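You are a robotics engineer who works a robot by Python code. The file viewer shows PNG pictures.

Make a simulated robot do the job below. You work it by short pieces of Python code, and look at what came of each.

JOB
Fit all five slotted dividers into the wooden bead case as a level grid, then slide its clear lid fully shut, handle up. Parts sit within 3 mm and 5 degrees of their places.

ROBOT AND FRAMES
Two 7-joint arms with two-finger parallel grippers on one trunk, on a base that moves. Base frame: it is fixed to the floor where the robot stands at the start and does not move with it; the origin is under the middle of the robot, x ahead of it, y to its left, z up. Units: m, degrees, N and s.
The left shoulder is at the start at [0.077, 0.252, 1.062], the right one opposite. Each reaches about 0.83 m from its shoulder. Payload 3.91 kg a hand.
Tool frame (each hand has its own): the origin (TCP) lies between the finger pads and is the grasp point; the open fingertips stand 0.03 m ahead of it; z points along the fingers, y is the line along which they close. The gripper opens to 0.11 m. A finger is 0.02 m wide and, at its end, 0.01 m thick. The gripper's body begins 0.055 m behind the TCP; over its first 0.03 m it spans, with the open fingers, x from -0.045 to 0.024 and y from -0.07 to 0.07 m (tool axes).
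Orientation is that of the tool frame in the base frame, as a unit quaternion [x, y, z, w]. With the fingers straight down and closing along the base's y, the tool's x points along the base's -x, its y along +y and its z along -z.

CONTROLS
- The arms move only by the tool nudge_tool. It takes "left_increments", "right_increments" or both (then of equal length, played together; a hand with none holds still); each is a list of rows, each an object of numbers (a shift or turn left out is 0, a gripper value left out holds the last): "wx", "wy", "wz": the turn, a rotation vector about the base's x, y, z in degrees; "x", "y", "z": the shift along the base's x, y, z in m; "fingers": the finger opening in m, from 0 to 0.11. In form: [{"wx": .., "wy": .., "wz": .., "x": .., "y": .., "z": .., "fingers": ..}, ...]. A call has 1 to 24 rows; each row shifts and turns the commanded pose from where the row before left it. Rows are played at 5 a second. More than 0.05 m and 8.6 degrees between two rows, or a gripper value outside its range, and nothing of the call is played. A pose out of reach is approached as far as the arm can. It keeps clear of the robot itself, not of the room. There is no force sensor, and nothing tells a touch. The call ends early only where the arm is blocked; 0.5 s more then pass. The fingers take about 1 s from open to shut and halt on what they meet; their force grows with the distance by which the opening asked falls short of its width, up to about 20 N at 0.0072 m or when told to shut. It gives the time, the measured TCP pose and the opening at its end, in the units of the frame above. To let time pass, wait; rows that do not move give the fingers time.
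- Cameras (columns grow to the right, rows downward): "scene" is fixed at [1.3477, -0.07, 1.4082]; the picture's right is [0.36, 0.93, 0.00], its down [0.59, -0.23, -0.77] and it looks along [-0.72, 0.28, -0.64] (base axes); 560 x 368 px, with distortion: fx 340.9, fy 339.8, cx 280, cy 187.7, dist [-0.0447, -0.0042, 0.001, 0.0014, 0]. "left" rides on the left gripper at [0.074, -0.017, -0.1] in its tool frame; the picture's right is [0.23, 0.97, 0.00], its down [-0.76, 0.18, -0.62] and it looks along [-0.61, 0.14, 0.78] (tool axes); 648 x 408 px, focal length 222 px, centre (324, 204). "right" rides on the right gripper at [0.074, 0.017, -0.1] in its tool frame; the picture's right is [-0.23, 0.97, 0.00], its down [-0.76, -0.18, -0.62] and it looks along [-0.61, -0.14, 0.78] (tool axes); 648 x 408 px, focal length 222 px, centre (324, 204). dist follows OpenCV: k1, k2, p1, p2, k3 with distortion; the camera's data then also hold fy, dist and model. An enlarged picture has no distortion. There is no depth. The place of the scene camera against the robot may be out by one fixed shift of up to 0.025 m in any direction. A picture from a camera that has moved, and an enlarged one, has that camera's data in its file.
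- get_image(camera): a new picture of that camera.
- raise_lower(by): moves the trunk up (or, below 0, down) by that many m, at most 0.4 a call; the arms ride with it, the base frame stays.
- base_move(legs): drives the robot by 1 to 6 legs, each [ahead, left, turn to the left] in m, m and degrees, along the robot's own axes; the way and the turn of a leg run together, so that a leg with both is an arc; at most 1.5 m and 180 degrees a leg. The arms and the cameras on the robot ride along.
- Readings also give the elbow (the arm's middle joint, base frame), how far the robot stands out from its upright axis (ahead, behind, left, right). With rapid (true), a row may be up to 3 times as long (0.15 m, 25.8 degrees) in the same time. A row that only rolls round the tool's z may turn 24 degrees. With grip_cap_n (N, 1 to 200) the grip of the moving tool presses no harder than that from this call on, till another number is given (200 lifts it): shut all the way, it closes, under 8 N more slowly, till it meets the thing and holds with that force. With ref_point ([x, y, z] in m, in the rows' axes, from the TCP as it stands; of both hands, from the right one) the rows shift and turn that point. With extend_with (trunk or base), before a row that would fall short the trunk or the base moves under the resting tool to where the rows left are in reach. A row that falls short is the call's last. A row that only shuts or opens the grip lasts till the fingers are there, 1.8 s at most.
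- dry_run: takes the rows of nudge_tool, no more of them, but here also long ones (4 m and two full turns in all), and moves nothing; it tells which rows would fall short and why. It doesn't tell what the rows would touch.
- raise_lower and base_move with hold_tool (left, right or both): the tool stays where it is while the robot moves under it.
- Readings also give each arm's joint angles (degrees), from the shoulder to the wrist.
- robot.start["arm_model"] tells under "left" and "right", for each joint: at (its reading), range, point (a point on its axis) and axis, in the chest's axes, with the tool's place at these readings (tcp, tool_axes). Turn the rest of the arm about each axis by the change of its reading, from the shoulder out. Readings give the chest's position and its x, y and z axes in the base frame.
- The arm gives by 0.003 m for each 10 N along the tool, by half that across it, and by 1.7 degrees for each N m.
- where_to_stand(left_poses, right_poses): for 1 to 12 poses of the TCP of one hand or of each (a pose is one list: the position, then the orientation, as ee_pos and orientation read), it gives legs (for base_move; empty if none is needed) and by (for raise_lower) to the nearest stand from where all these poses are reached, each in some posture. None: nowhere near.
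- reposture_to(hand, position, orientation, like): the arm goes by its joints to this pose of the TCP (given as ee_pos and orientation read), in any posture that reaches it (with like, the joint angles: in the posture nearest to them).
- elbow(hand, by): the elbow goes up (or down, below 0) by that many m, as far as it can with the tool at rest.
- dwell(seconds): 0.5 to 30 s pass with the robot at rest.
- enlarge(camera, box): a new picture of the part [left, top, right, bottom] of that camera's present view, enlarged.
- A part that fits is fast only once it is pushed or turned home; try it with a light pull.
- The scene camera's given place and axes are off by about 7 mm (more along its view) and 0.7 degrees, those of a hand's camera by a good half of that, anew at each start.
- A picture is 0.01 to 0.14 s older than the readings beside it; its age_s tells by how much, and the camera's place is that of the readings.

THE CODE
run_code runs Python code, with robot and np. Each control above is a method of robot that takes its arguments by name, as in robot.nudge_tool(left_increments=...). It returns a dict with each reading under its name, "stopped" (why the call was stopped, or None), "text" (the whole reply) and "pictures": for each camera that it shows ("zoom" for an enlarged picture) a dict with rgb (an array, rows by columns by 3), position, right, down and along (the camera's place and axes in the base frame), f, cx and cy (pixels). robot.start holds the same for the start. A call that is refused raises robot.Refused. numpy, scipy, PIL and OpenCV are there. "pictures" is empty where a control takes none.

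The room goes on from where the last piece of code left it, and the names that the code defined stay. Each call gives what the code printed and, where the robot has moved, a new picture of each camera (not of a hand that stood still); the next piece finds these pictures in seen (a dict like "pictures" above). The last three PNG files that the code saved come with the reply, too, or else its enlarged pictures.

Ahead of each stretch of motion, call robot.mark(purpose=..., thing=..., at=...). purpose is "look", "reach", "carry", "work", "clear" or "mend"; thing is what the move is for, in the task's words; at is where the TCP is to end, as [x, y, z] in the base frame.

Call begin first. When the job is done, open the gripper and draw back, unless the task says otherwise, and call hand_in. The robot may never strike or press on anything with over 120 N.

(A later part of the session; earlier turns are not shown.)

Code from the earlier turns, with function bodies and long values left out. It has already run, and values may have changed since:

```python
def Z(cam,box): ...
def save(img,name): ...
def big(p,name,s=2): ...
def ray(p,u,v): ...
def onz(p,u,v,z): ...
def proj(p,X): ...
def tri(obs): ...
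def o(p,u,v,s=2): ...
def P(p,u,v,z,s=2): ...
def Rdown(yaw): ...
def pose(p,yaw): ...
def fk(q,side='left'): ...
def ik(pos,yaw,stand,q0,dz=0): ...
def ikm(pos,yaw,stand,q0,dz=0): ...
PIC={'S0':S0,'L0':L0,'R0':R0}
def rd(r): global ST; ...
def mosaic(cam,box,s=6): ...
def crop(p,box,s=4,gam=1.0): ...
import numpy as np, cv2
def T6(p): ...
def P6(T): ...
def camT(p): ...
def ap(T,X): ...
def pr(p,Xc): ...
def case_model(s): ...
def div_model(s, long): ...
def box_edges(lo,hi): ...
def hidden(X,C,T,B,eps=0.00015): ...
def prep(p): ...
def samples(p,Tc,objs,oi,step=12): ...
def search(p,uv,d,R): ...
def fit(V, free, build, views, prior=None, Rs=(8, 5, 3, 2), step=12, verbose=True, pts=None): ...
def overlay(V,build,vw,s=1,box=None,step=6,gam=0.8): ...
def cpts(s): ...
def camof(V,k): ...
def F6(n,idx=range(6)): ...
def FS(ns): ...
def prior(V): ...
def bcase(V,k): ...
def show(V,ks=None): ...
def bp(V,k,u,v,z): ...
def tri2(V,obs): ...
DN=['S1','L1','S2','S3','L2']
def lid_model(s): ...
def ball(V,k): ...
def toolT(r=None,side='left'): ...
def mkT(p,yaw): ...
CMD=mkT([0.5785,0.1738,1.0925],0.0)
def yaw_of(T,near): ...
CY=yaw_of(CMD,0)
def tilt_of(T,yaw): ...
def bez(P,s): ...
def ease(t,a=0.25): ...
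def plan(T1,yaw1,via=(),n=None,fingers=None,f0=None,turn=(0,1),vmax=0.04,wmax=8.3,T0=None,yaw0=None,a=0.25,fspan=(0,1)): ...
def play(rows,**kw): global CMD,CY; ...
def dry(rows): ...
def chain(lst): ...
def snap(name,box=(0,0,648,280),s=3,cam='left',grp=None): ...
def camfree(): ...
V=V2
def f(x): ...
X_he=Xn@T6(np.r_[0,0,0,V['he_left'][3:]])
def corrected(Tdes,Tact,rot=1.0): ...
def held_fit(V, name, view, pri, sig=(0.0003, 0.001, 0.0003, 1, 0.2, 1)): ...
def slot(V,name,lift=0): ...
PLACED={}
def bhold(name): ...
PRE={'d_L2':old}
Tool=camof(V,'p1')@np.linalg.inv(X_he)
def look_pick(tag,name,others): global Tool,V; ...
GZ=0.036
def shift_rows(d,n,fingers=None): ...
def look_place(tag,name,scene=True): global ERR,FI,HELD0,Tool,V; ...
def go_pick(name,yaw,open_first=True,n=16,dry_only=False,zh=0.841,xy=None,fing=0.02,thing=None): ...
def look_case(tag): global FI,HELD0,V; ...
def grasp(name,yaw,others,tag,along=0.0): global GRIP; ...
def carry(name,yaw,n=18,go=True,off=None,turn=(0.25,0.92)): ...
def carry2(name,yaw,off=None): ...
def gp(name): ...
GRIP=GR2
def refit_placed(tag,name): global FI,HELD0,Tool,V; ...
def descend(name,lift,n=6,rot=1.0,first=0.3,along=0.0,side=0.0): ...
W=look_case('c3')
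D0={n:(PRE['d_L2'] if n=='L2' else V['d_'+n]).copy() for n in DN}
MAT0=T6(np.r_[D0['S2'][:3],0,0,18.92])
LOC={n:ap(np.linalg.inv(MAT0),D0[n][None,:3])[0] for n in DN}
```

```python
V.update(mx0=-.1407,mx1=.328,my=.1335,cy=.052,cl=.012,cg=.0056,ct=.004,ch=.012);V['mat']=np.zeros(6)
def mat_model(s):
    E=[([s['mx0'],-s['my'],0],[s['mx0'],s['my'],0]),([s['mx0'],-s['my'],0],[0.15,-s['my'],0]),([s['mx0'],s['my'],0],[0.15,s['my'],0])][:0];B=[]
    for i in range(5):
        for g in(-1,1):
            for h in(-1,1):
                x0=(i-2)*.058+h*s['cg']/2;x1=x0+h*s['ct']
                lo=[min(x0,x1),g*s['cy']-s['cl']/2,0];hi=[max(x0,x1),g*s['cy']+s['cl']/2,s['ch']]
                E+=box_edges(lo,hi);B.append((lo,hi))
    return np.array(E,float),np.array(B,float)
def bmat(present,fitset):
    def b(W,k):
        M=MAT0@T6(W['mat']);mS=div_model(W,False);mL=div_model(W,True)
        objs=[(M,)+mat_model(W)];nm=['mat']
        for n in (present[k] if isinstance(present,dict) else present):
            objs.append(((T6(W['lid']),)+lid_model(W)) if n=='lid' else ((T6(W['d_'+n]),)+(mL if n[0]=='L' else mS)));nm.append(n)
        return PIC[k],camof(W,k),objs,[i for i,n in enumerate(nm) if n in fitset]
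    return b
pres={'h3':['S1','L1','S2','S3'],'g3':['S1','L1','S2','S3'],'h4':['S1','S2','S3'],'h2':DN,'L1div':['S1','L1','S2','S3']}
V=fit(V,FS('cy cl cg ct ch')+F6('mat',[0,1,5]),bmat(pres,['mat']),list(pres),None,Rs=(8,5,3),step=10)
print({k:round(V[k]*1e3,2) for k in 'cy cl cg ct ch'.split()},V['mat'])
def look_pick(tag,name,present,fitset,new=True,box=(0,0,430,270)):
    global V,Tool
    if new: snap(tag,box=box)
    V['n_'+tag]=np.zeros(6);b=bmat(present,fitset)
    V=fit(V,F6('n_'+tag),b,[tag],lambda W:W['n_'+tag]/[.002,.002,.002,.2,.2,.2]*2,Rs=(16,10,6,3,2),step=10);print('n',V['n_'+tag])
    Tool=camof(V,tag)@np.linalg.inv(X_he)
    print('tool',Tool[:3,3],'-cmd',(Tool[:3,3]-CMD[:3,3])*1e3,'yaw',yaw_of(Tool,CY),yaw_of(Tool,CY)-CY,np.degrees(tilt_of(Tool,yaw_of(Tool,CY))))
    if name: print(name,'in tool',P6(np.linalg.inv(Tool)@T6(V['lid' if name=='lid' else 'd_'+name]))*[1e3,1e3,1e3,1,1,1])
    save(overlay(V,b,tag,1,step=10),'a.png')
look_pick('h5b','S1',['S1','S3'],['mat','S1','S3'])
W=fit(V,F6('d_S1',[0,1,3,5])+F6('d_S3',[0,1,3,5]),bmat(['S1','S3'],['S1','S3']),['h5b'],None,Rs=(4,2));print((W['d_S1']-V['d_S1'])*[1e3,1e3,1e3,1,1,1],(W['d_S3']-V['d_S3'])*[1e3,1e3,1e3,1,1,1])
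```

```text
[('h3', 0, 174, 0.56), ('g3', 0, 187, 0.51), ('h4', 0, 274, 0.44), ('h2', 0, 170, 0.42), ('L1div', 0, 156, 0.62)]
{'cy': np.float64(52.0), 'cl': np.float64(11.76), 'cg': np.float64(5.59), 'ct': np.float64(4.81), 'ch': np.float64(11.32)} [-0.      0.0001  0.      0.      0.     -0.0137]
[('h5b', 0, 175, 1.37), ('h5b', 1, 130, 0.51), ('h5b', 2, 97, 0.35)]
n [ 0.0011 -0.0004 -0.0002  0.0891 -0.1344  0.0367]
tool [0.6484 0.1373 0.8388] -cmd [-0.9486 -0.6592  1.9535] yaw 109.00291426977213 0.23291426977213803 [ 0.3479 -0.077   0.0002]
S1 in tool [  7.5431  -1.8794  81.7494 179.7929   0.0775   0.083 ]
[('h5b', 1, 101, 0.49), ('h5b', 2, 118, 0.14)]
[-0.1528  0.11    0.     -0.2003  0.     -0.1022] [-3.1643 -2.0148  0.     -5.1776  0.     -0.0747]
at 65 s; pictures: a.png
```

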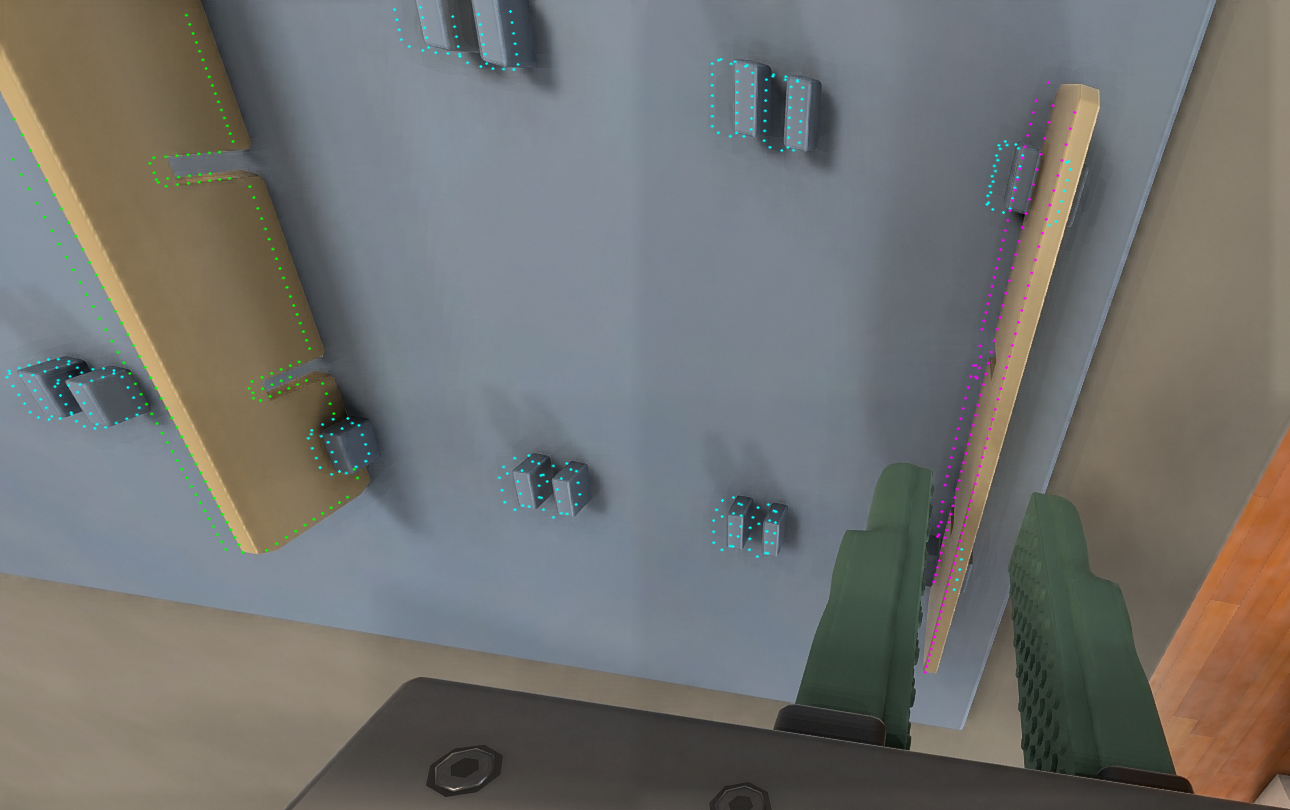

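```python
snap('m2s',box=(225,170,365,285),s=6,cam='scene')
W=fit(V,F6('mat',[0,1,5])+F6('d_S1',[0,1,5])+F6('d_S3',[0,1,5])+F6('lid',[0,1,5]),bmat(['S1','S3','lid'],['mat','S1','S3','lid']),['m2s'],None,Rs=(8,5,3,2),step=8)
for k in('mat','d_S1','d_S3','lid'): print(k,(W[k]-V[k])*[1e3,1e3,1e3,1,1,1])
save(overlay(V,bmat(['S1','S3','lid'],[]),'m2s',1.8,step=6),'b.png')
def look_pick(tag,name,present,fitset,new=True,box=(0,0,430,270),starts=(-.005,-.0025,0,.0025)):
    global V,Tool
    if new: snap(tag,box=box)
    b=bmat(present,fitset);best=None
    for s0 in starts:
        V['n_'+tag]=np.array([s0,0,0,0,0,0.])
        W=fit(V,F6('n_'+tag),b,[tag],lambda W:W['n_'+tag]/[.003,.003,.003,.2,.2,.2]*2,Rs=(10,6,3,2),step=10,verbose=False)
        p,Tc,objs,fi=b(W,tag);sc=[]
        for oi in fi:
            ei,tt,uv,d=samples(p,Tc,objs,oi,10)
            if len(ei): q,n,ok,w=search(p,uv,d,3);sc+=list(ok*w*np.exp(-(((q-uv)*n).sum(1)/1.0)**2))
        print(s0,round(np.mean(sc),3),W['n_'+tag])
        if best is None or np.mean(sc)>best[0]: best=(np.mean(sc),W)
    V=best[1]
    Tool=camof(V,tag)@np.linalg.inv(X_he)
    print('tool',Tool[:3,3],'-cmd',(Tool[:3,3]-CMD[:3,3])*1e3,'yaw',yaw_of(Tool,CY),yaw_of(Tool,CY)-CY,np.degrees(tilt_of(Tool,yaw_of(Tool,CY))))
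    if name: print(name,'in tool',P6(np.linalg.inv(Tool)@T6(V['lid' if name=='lid' else 'd_'+name]))*[1e3,1e3,1e3,1,1,1])
    save(overlay(V,b,tag,1,step=10),'a.png')
look_pick('h5b','S1',['S1','S3'],['mat','S1','S3'],new=False)
```

```text
[('m2s', 0, 240, 0.35), ('m2s', 1, 110, 0.14), ('m2s', 2, 126, 0.08), ('m2s', 3, 92, 0.32)]
mat [-1.8117  0.0463  0.      0.      0.     -0.0324]
d_S1 [-1.7271 -0.317   0.      0.      0.      0.0272]
d_S3 [-1.488  -0.5574  0.      0.      0.      0.0093]
lid [-1.6583 -0.5712  0.      0.      0.      0.115 ]
-0.005 0.687 [-0.0034 -0.0004 -0.0009 -0.0143  0.1098  0.0075]
-0.0025 0.687 [-0.0034 -0.0004 -0.0009 -0.0148  0.11    0.0069]
0 0.231 [ 0.0011 -0.0005 -0.0002  0.0838 -0.1378  0.016 ]
0.0025 0.203 [ 0.002   0.0004 -0.0015 -0.0626  0.0955 -0.1215]
tool [0.6518 0.1392 0.8394] -cmd [2.5131 1.2343 2.6424] yaw 109.17849803124372 0.40849803124372386 [ 0.1567 -0.1378  0.0002]
S1 in tool [  8.29     1.764   82.4112 179.9846   0.1385   0.2587]
at 65 s; pictures: b.png, a.png
```

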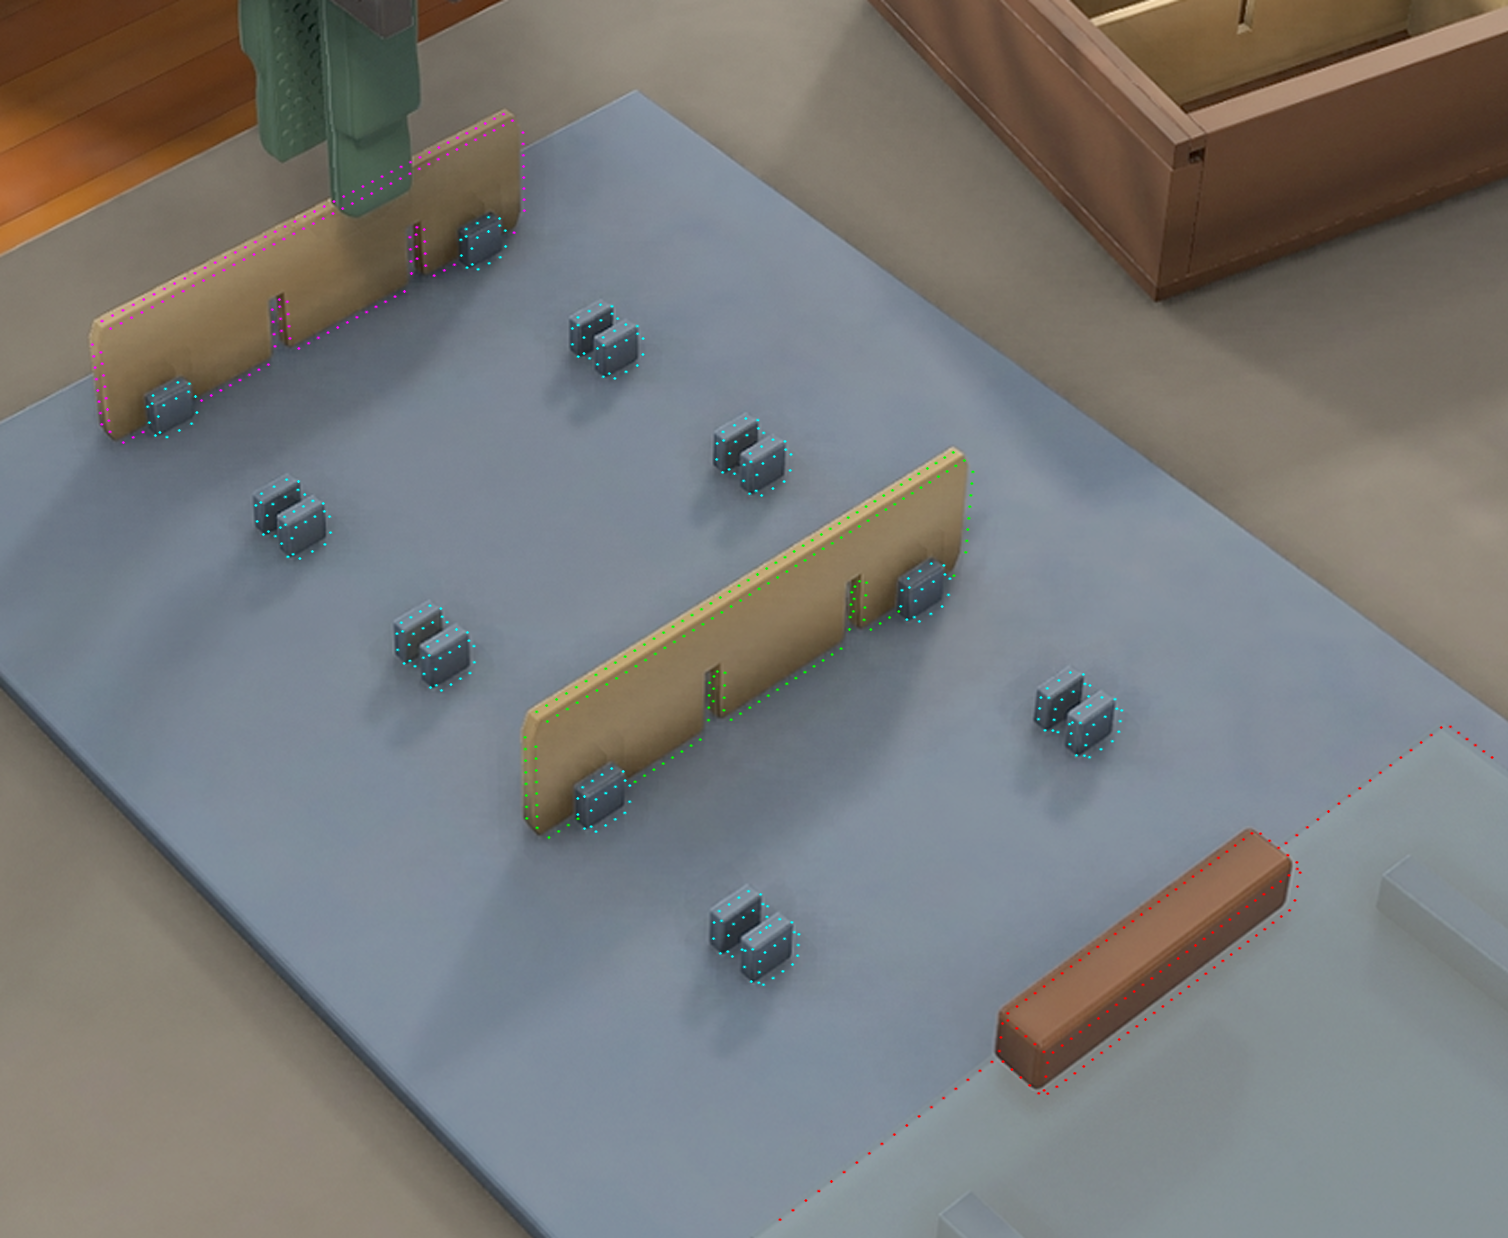

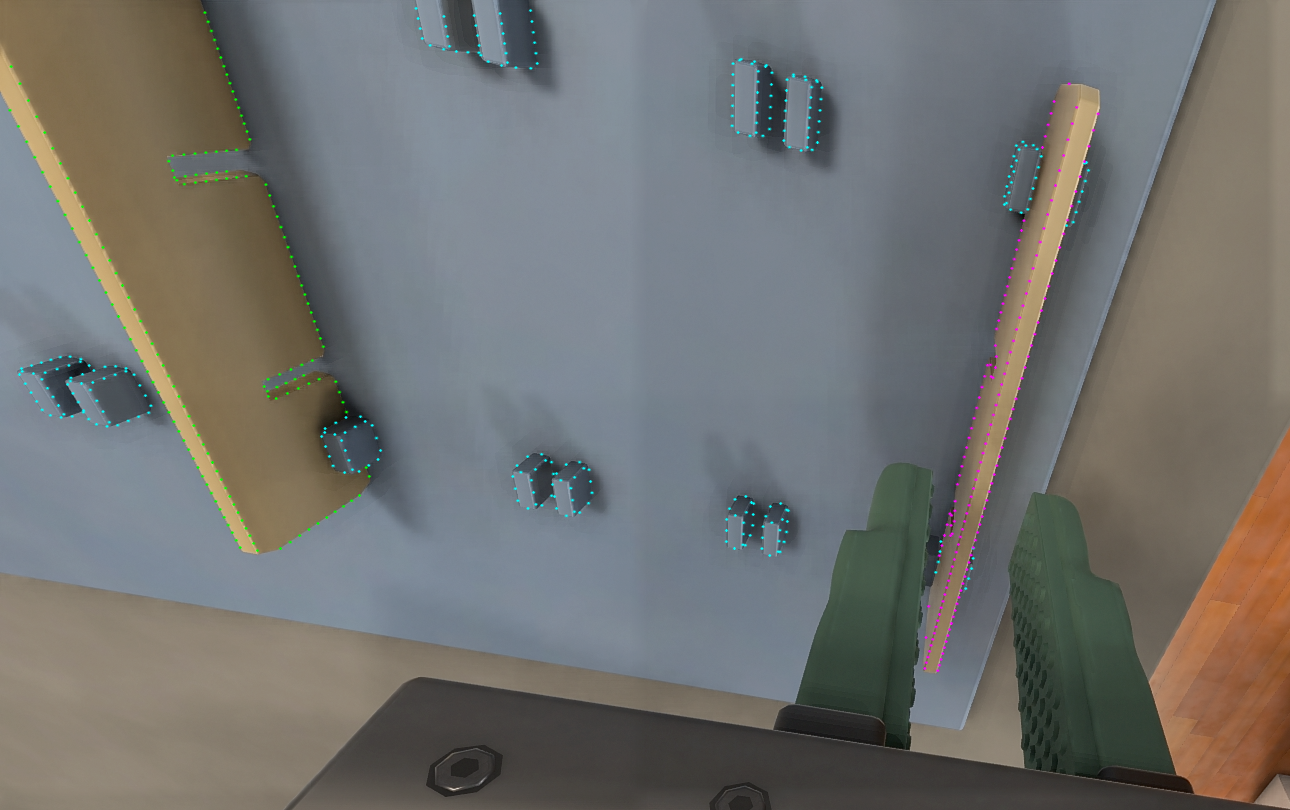

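```python
def grasp(name,yaw,others,tag,along=0.0,box=(0,0,430,270)):
    global GRIP
    des=mkT(ap(T6(V['d_'+name]),np.array([[along,0,0]]))[0]+[0,0,GZ],yaw)
    G=corrected(des,Tool)
    rows=plan(G,yaw,via=[np.r_[G[:2,3],G[2,3]+0.035]],n=5,fingers=0.014,f0=0.02,turn=(0,0.6))
    play(rows+[{'fingers':0.0}])
    look_pick(tag,name,[name]+others,['mat']+others,box=box)
    GRIP=held_fit(V,name,tag,np.linalg.inv(Tool)@T6(V['d_'+name]),sig=(0.00015,0.001,0.00015,1,0.1,1));print('GRIP',P6(GRIP)*[1e3,1e3,1e3,1,1,1])
grasp('S1',108.92,['S3'],'g5',along=-0.009)
```

```text
stopped None t 67.3 L [0.6467 0.1391 0.7879] [ 0.813 -0.582  0.     0.001] 0.0034 q [-34.2, 119.0, 44.9, 135.4, -99.5, 65.2, 0.7] el [0.5347, 0.3917, 1.1142]
cmd [0.6476 0.1384 0.7904] 108.51 meas-cmd mm [-0.9  0.7 -2.5] deg [ 0.09 -0.04  0.29]
-0.005 0.541 [-0.0034 -0.0004 -0.0004 -0.0072  0.0854 -0.0121]
-0.0025 0.541 [-0.0034 -0.0004 -0.0004 -0.0072  0.0854 -0.0121]
0 0.14 [ 0.0008 -0.0007  0.0007 -0.053   0.0315 -0.1339]
0.0025 0.14 [ 0.001   0.0003 -0.0003  0.0394  0.2017 -0.0529]
tool [0.6491 0.1398 0.7936] -cmd [1.5148 1.4904 3.2271] yaw 108.88474105213173 0.37286176375512525 [-0.1331  0.001   0.    ]
S1 in tool [   9.5648   -0.9521   36.5828 -179.7262   -0.0009   -0.0347]
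[('g5', 0, 106, 0.29)]
grip change [ 0.1848 -0.7304  0.0135  0.0451  0.029  -0.0727]
GRIP [   9.75     -0.2217   36.5727 -179.6812   -0.0303    0.0378]
at 67 s; pictures: scene, left, a.png
```

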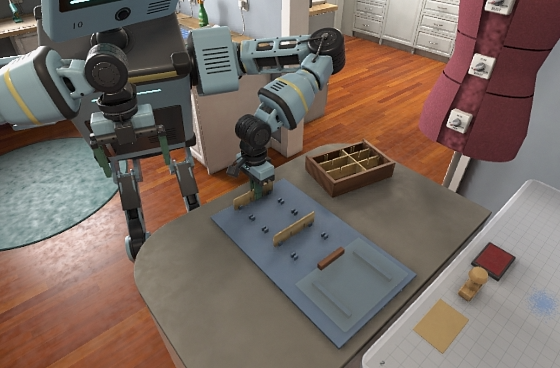

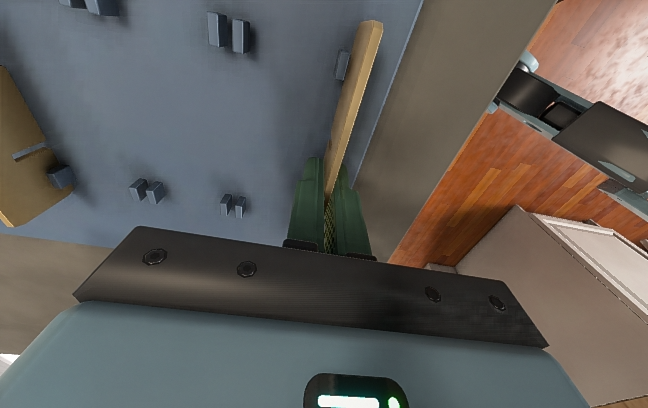

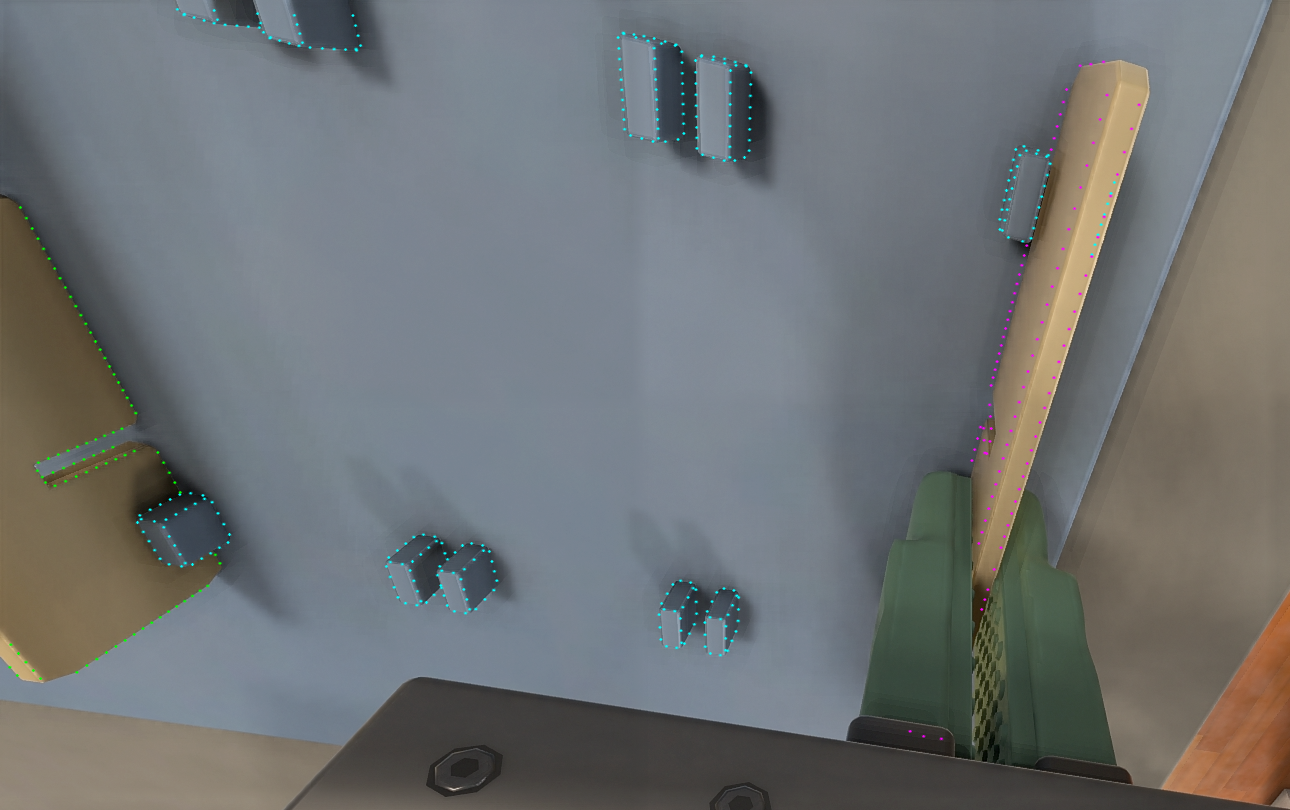

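```python
OFFP=np.array([0.0007,0.0014,0.0033]);OFFY=0.35
r=carry2('S1',185.85)
look_place('p11','S1');refit_placed('p11','S1')
```

```text
stopped None t 68.7 L [0.6474 0.1379 0.8517] [ 0.813 -0.582  0.     0.001] 0.0034 q [-24.5, 116.7, 48.0, 137.3, -88.5, 71.7, -2.8] el [0.5128, 0.3985, 1.1359]
cmd [0.6476 0.1384 0.8504] 108.51 meas-cmd mm [-0.2 -0.5  1.3] deg [ 0.09 -0.04  0.29]
22
stopped None t 73.4 L [0.6092 0.5151 0.8507] [0.999 0.049 0.    0.004] 0.0034 q [-12.8, 71.9, 55.9, 95.3, -101.6, 100.2, -4.1] el [0.3137, 0.4335, 0.9906]
cmd [0.6105 0.5153 0.8514] 185.5 meas-cmd mm [-1.3 -0.2 -0.7] deg [-0.14  0.04  0.12]
[('p11', 0, 715, 0.51), ('p11', 2, 169, 0.17), ('p11', 3, 131, 0.16), ('p11', 4, 108, 0.22)]
n [ 0.      0.0007  0.0001 -0.2695  0.0032  0.0347] sd [0.0001 0.0001 0.0001 0.0282 0.0226 0.0164]
tool-cmd [-0.6064  0.1239  2.9302] yaw 0.11830908265162066
held vs slot [-1.5491 -1.2673 61.0985 -0.1424  0.1877 -0.2318]
[('p11s', 1, 84, 0.13)]
scene says: held change (along, up, pitch) [-0.5282  0.0885 -0.293 ]
[('p11', 0, 808, 0.43), ('p11', 2, 200, 0.12), ('p11', 3, 157, 0.14), ('p11', 4, 127, 0.15)]
L2 [-0.4694 -0.0157  0.     -0.0393  0.     -0.1517]
L1 [-0.856   0.1351  0.     -0.0069  0.     -0.1142]
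S2 [ 0.36   -0.3621  0.      0.2236  0.     -0.0104]
held vs slot [-1.5865 -1.44   61.489  -0.0015  0.1011 -0.2693]
at 73 s; pictures: scene, left, a.png, b.png
```

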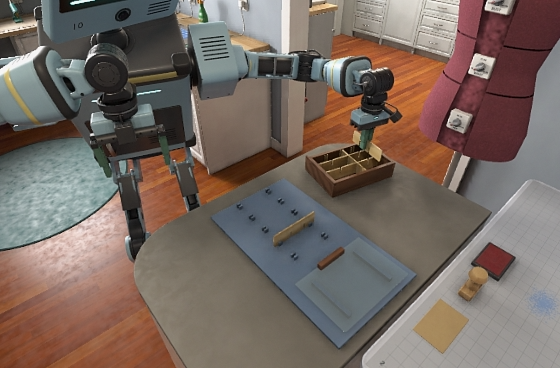

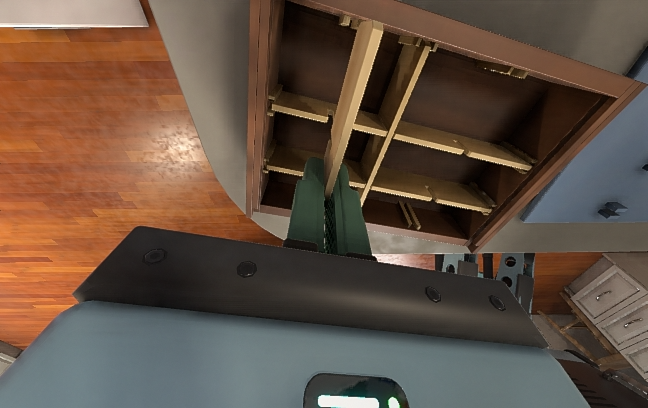

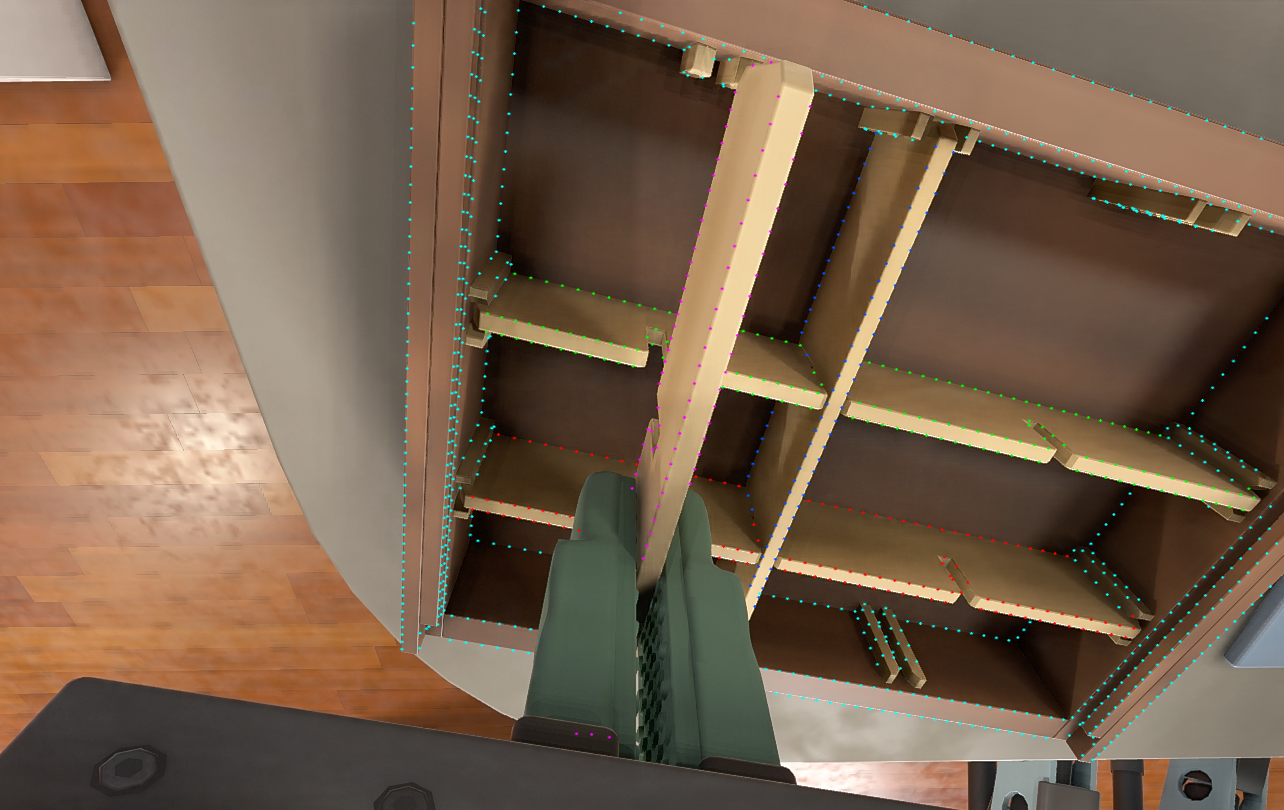

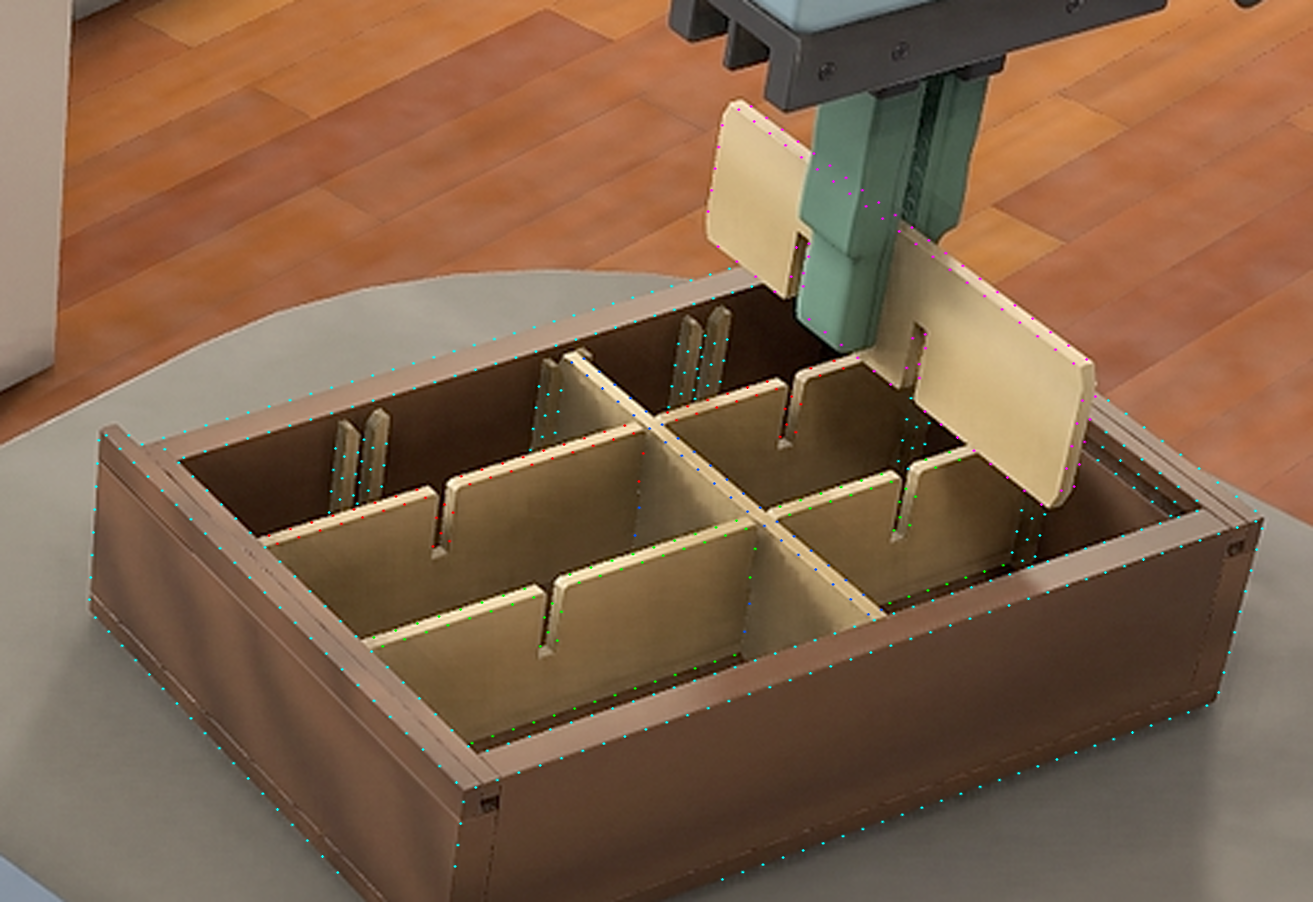

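```python
def blend(k):
    global Tool
    Tool=Tool.copy();cur=Tool[:3,3]-CMD[:3,3];Tool[:3,3]=CMD[:3,3]+k*cur+(1-k)*OFFP
blend(0.55)
r=play(descend('S1',0.025,6,rot=0.6,side=-0.0002))
look_place('p12','S1');refit_placed('p12','S1')
```

```text
stopped None t 74.9 L [0.6108 0.5155 0.8136] [ 0.999  0.05  -0.001  0.002] 0.0034 q [-13.3, 71.7, 50.4, 94.0, -102.1, 94.1, -4.3] el [0.3117, 0.4333, 0.9891]
cmd [0.6113 0.516  0.8149] 185.66 meas-cmd mm [-0.5 -0.5 -1.3] deg [0.07 0.22 0.07]
[('p12', 0, 598, 0.41), ('p12', 2, 184, 0.1), ('p12', 3, 140, 0.16), ('p12', 4, 125, 0.25)]
n [-0.0002 -0.0008 -0.0001 -0.0805 -0.0769 -0.0961] sd [0.0001 0.0001 0.     0.0231 0.0192 0.0134]
tool-cmd [0.2006 0.4783 3.5248] yaw 0.10488655431726102
held vs slot [ 0.1786 -0.3054 25.2032  0.0138  0.1071 -0.0835]
[('p12s', 1, 68, 0.22)]
scene says: held change (along, up, pitch) [-0.0042 -0.0366 -0.2758]
[('p12', 0, 643, 0.42), ('p12', 2, 214, 0.1), ('p12', 3, 163, 0.18), ('p12', 4, 144, 0.15)]
L2 [-0.5808 -0.0033  0.     -0.1044  0.     -0.141 ]
L1 [-1.0122  0.1609  0.     -0.0839  0.     -0.0972]
S2 [ 0.4146 -0.4176  0.      0.1683  0.     -0.0583]
held vs slot [ 0.1592 -0.3184 25.2601  0.0229  0.0554 -0.0837]
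at 75 s; pictures: scene, left, a.png, b.png
```

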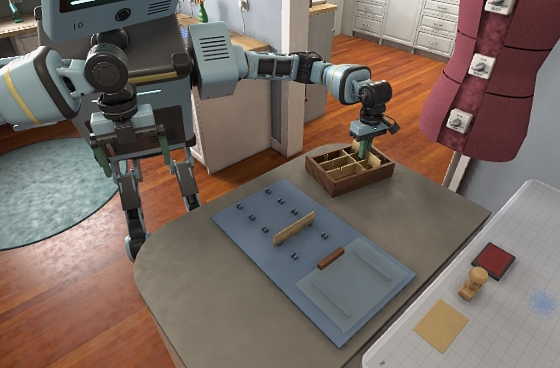

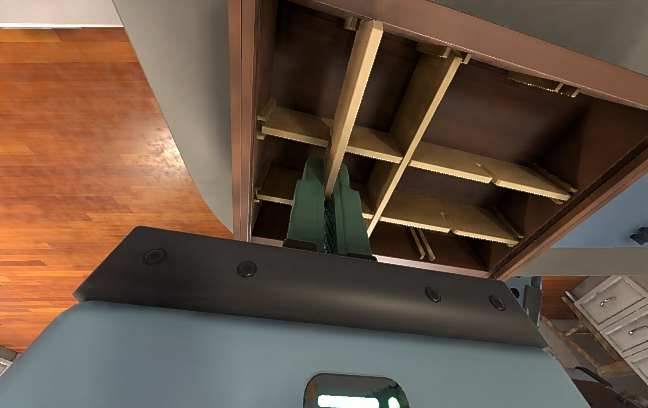

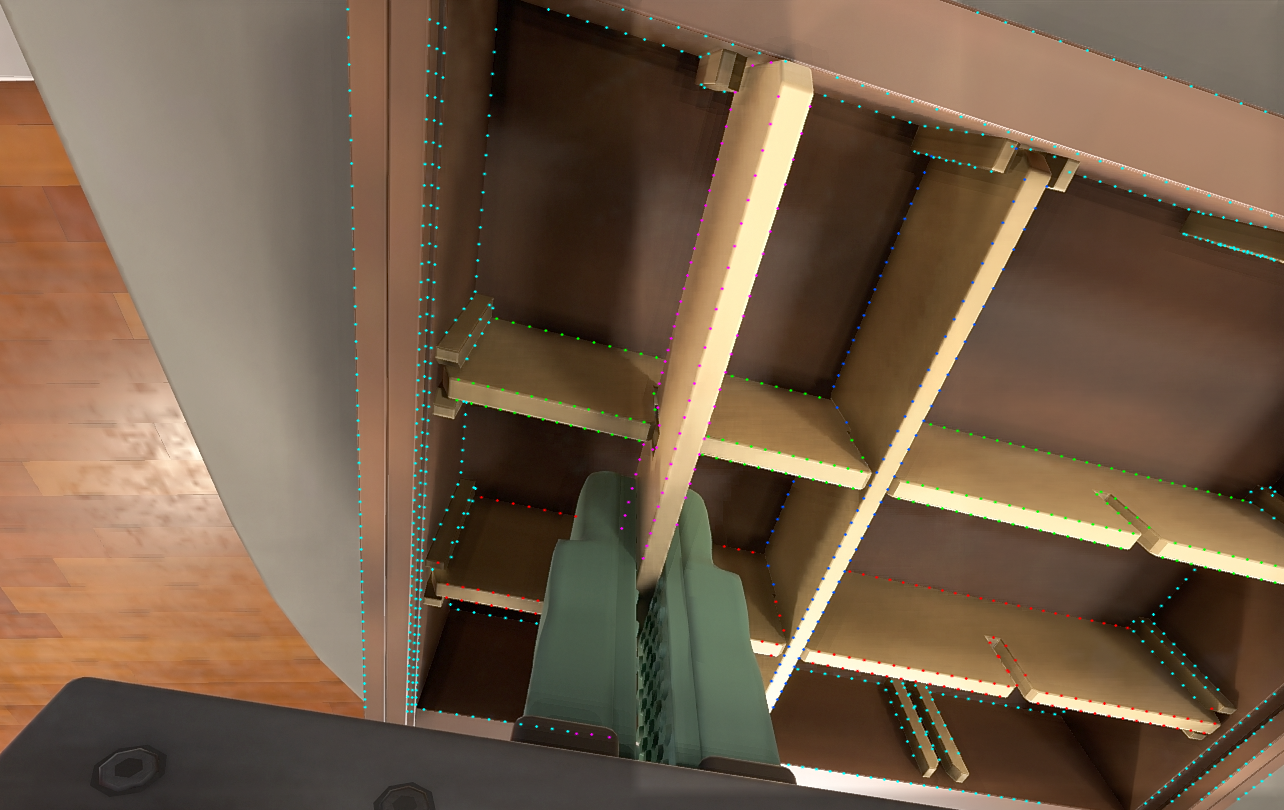

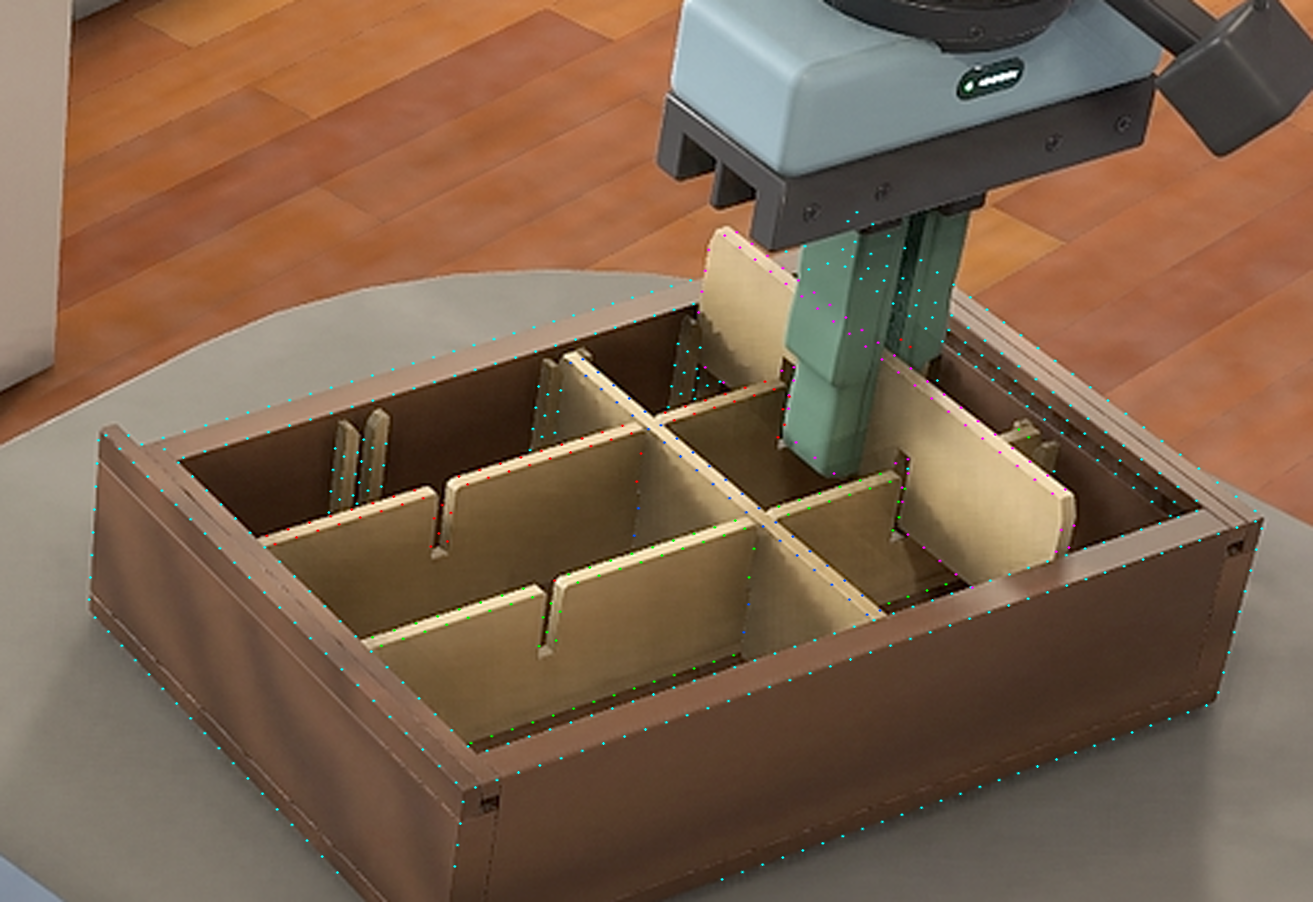

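```python
r=play(descend('S1',-0.0005,7,rot=0.0,along=0.0001,side=-0.0003))
look_place('p13','S1');refit_placed('p13','S1')
```

```text
stopped None t 76.7 L [0.6108 0.5162 0.7897] [0.999 0.05  0.    0.002] 0.0034 q [-13.5, 71.5, 46.7, 93.2, -102.5, 90.1, -4.6] el [0.3124, 0.4337, 0.9844]
cmd [0.6112 0.516  0.7892] 185.66 meas-cmd mm [-0.4  0.2  0.5] deg [0.08 0.11 0.07]
[('p13', 0, 373, 0.79), ('p13', 2, 189, 0.38), ('p13', 3, 145, 0.21), ('p13', 4, 139, 0.39)]
n [-0.0001 -0.0013  0.0005 -0.0295  0.0577  0.022 ] sd [0.0001 0.0001 0.     0.0287 0.0292 0.0152]
tool-cmd [-0.0205  0.4539  3.9201] yaw 0.0303648285909901
held vs slot [-0.1245 -0.3733 -0.1673 -0.0992  0.085  -0.1581]
Traceback (most recent call last):
  File "code50", line 3, in <module>
    look_place('p13','S1');refit_placed('p13','S1')
    ~~~~~~~~~~^^^^^^^^^^^^
  File "code28", line 24, in look_place
    W=fit(W,F6('held',[0,2,4]),bhold(name),[tag+'s'],None,Rs=(5,3,2),step=8);print('scene says: held change (along, up, pitch)',W['held'][[0,2,4]]*[1e3,1e3,1])
ValueError: need at least one array to concatenate
at 77 s; pictures: scene, left, a.png, b.png
```

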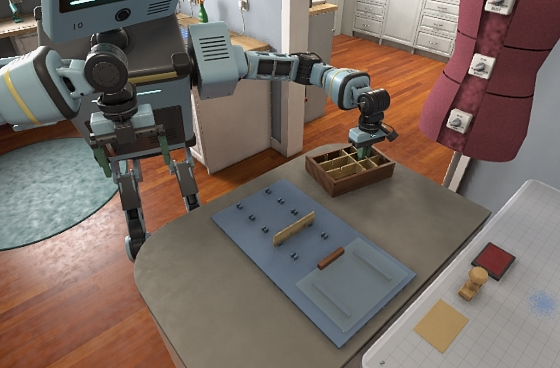

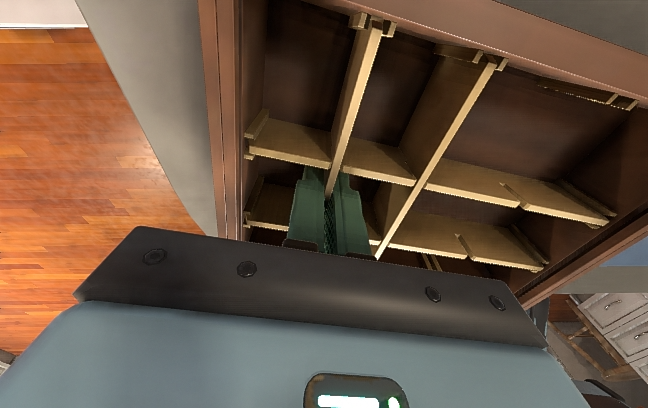

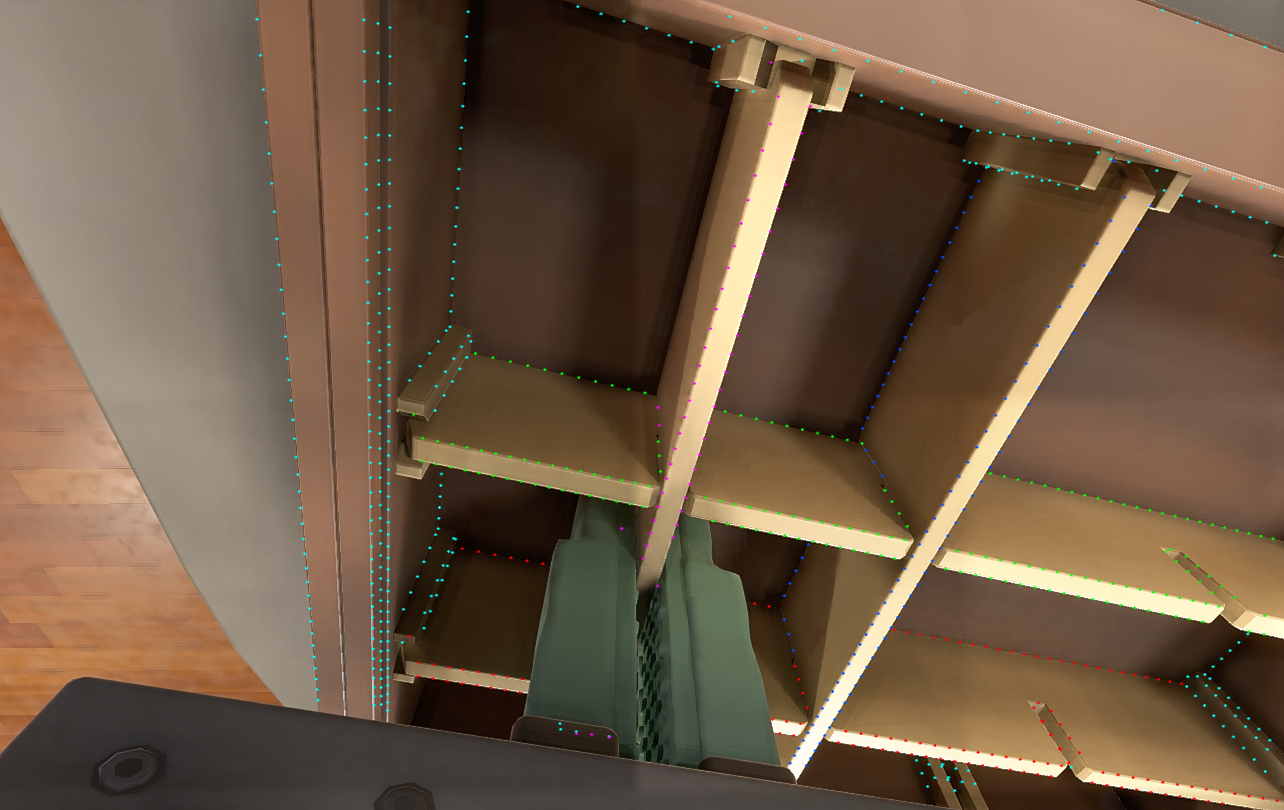

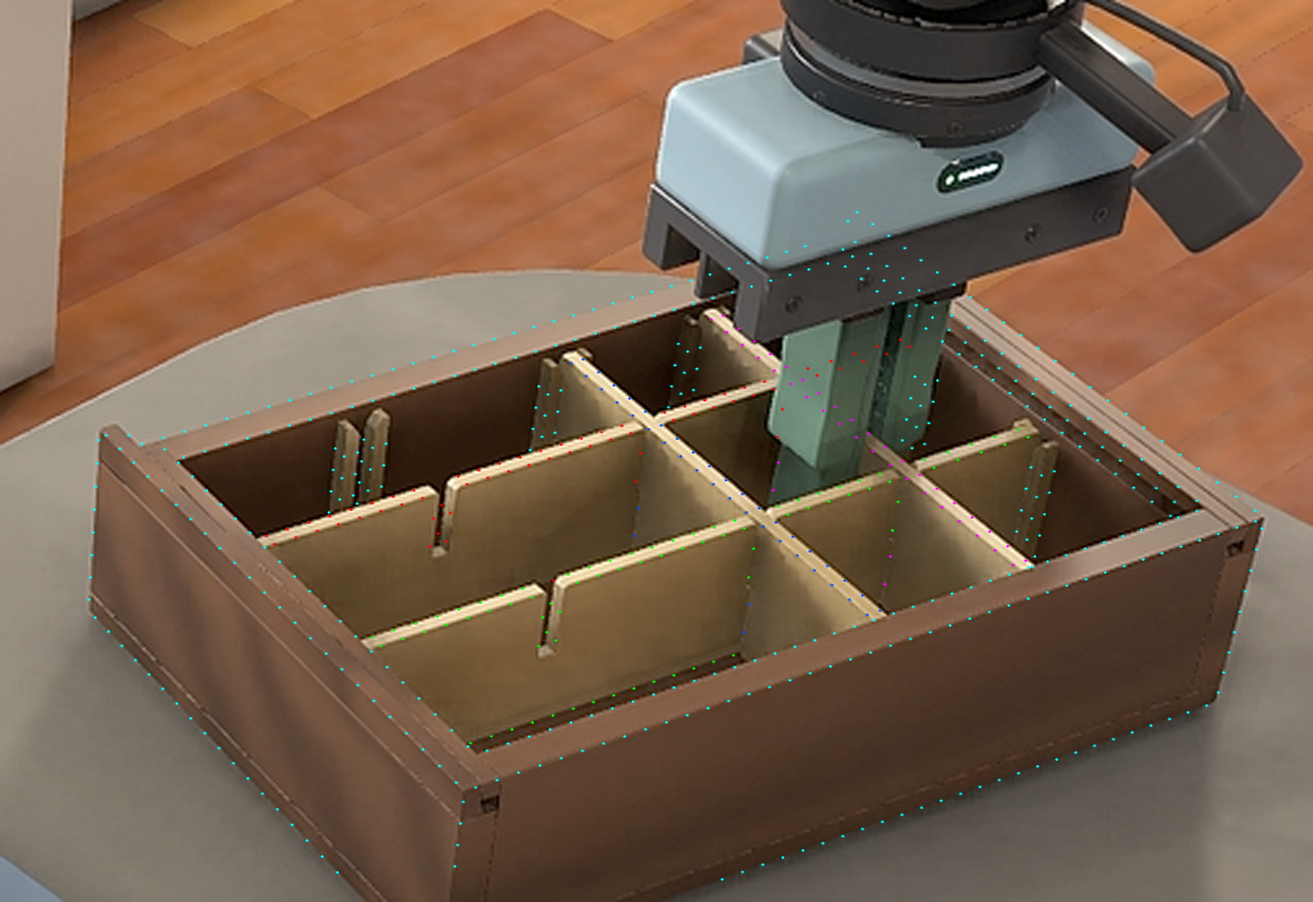

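```python
PLACED['S1']=1;V['pl_S1']=np.array([-0.0001,-0.0003,0,0,0,0.])
OFFK=np.array([0.0022,0.0016,0.0038])
r=go_pick('S3',108.92,xy=gp('S3'),thing='last short slotted divider')
look_pick('h6','S3',['S3','lid'],['mat','S3','lid'],box=(60,0,490,270))
W=look_case('c4')
```

```text
22 [[0.0, -0.0, 3.0, 0.0], [0.0, -0.0, 11.0, 0.0], [0.0, -0.0, 23.0, 0.0], [0.0, -0.0, 39.0, 0.0], [1.0, -2.0, 56.0, 0.0], [5.0, -7.0, 70.0, 0.0], [10.0, -16.0, 82.0, 0.0], [19.0, -31.0, 92.0, -0.0], [32.0, -52.0, 99.0, -2.0], [49.0, -79.0, 104.0, -8.0]]
stopped None t 77.3 L [0.611  0.5158 0.7884] [0.999 0.05  0.    0.002] 0.0136 q [-13.5, 71.5, 46.5, 93.2, -102.5, 89.9, -4.5] el [0.3124, 0.4337, 0.9844]
cmd [0.6112 0.516  0.7892] 185.66 meas-cmd mm [-0.2 -0.2 -0.8] deg [0.08 0.11 0.07]
stopped None t 82.0 L [0.8129 0.195  0.8366] [ 0.815 -0.579 -0.002  0.   ] 0.0195 q [-34.9, 128.2, 51.8, 99.0, -78.7, 68.9, -30.3] el [0.5743, 0.3562, 1.1337]
cmd [0.8126 0.1943 0.8372] 108.77 meas-cmd mm [ 0.3  0.7 -0.6] deg [0.13 0.19 0.45]
-0.005 0.433 [-0.0022  0.0014 -0.002   0.1259 -0.2046 -0.3459]
-0.0025 0.587 [-0.0031 -0.0002 -0.0004 -0.0703  0.1527 -0.0393]
0 0.299 [ 0.0014  0.0031 -0.0022  0.2264 -0.3748 -0.1548]
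0.0025 0.212 [ 0.0001  0.0016 -0.0012  0.0041  0.1153  0.2228]
tool [0.8149 0.1963 0.8411] -cmd [2.2911 2.0416 3.8885] yaw 109.42351231071616 0.6535123107161667 [ 0.0325 -0.2058  0.0001]
S3 in tool [   9.6871    0.36     83.8488 -179.868     0.2061    0.5071]
[('c4', 0, 264, 0.29)]
case moved [-0.0204 -0.0505  0.      0.      0.     -0.0395]
[('c4', 2, 81, 0.08), ('c4', 3, 66, 0.07), ('c4', 4, 42, 0.09), ('c4', 5, 41, 0.12)]
L2 [-0.1198 -0.0033  0.4003 -0.1044 -0.1344 -0.141 ]
L1 [ 0.0687  0.1609  0.2236 -0.0839 -0.1065 -0.0972]
S2 [ 0.2074 -0.4176  0.3036  0.1683 -0.0795 -0.0583]
S1 [-0.7027 -0.3    -0.0079  0.      0.0204  0.    ]
at 82 s; pictures: scene, left, a.png, b.png
```

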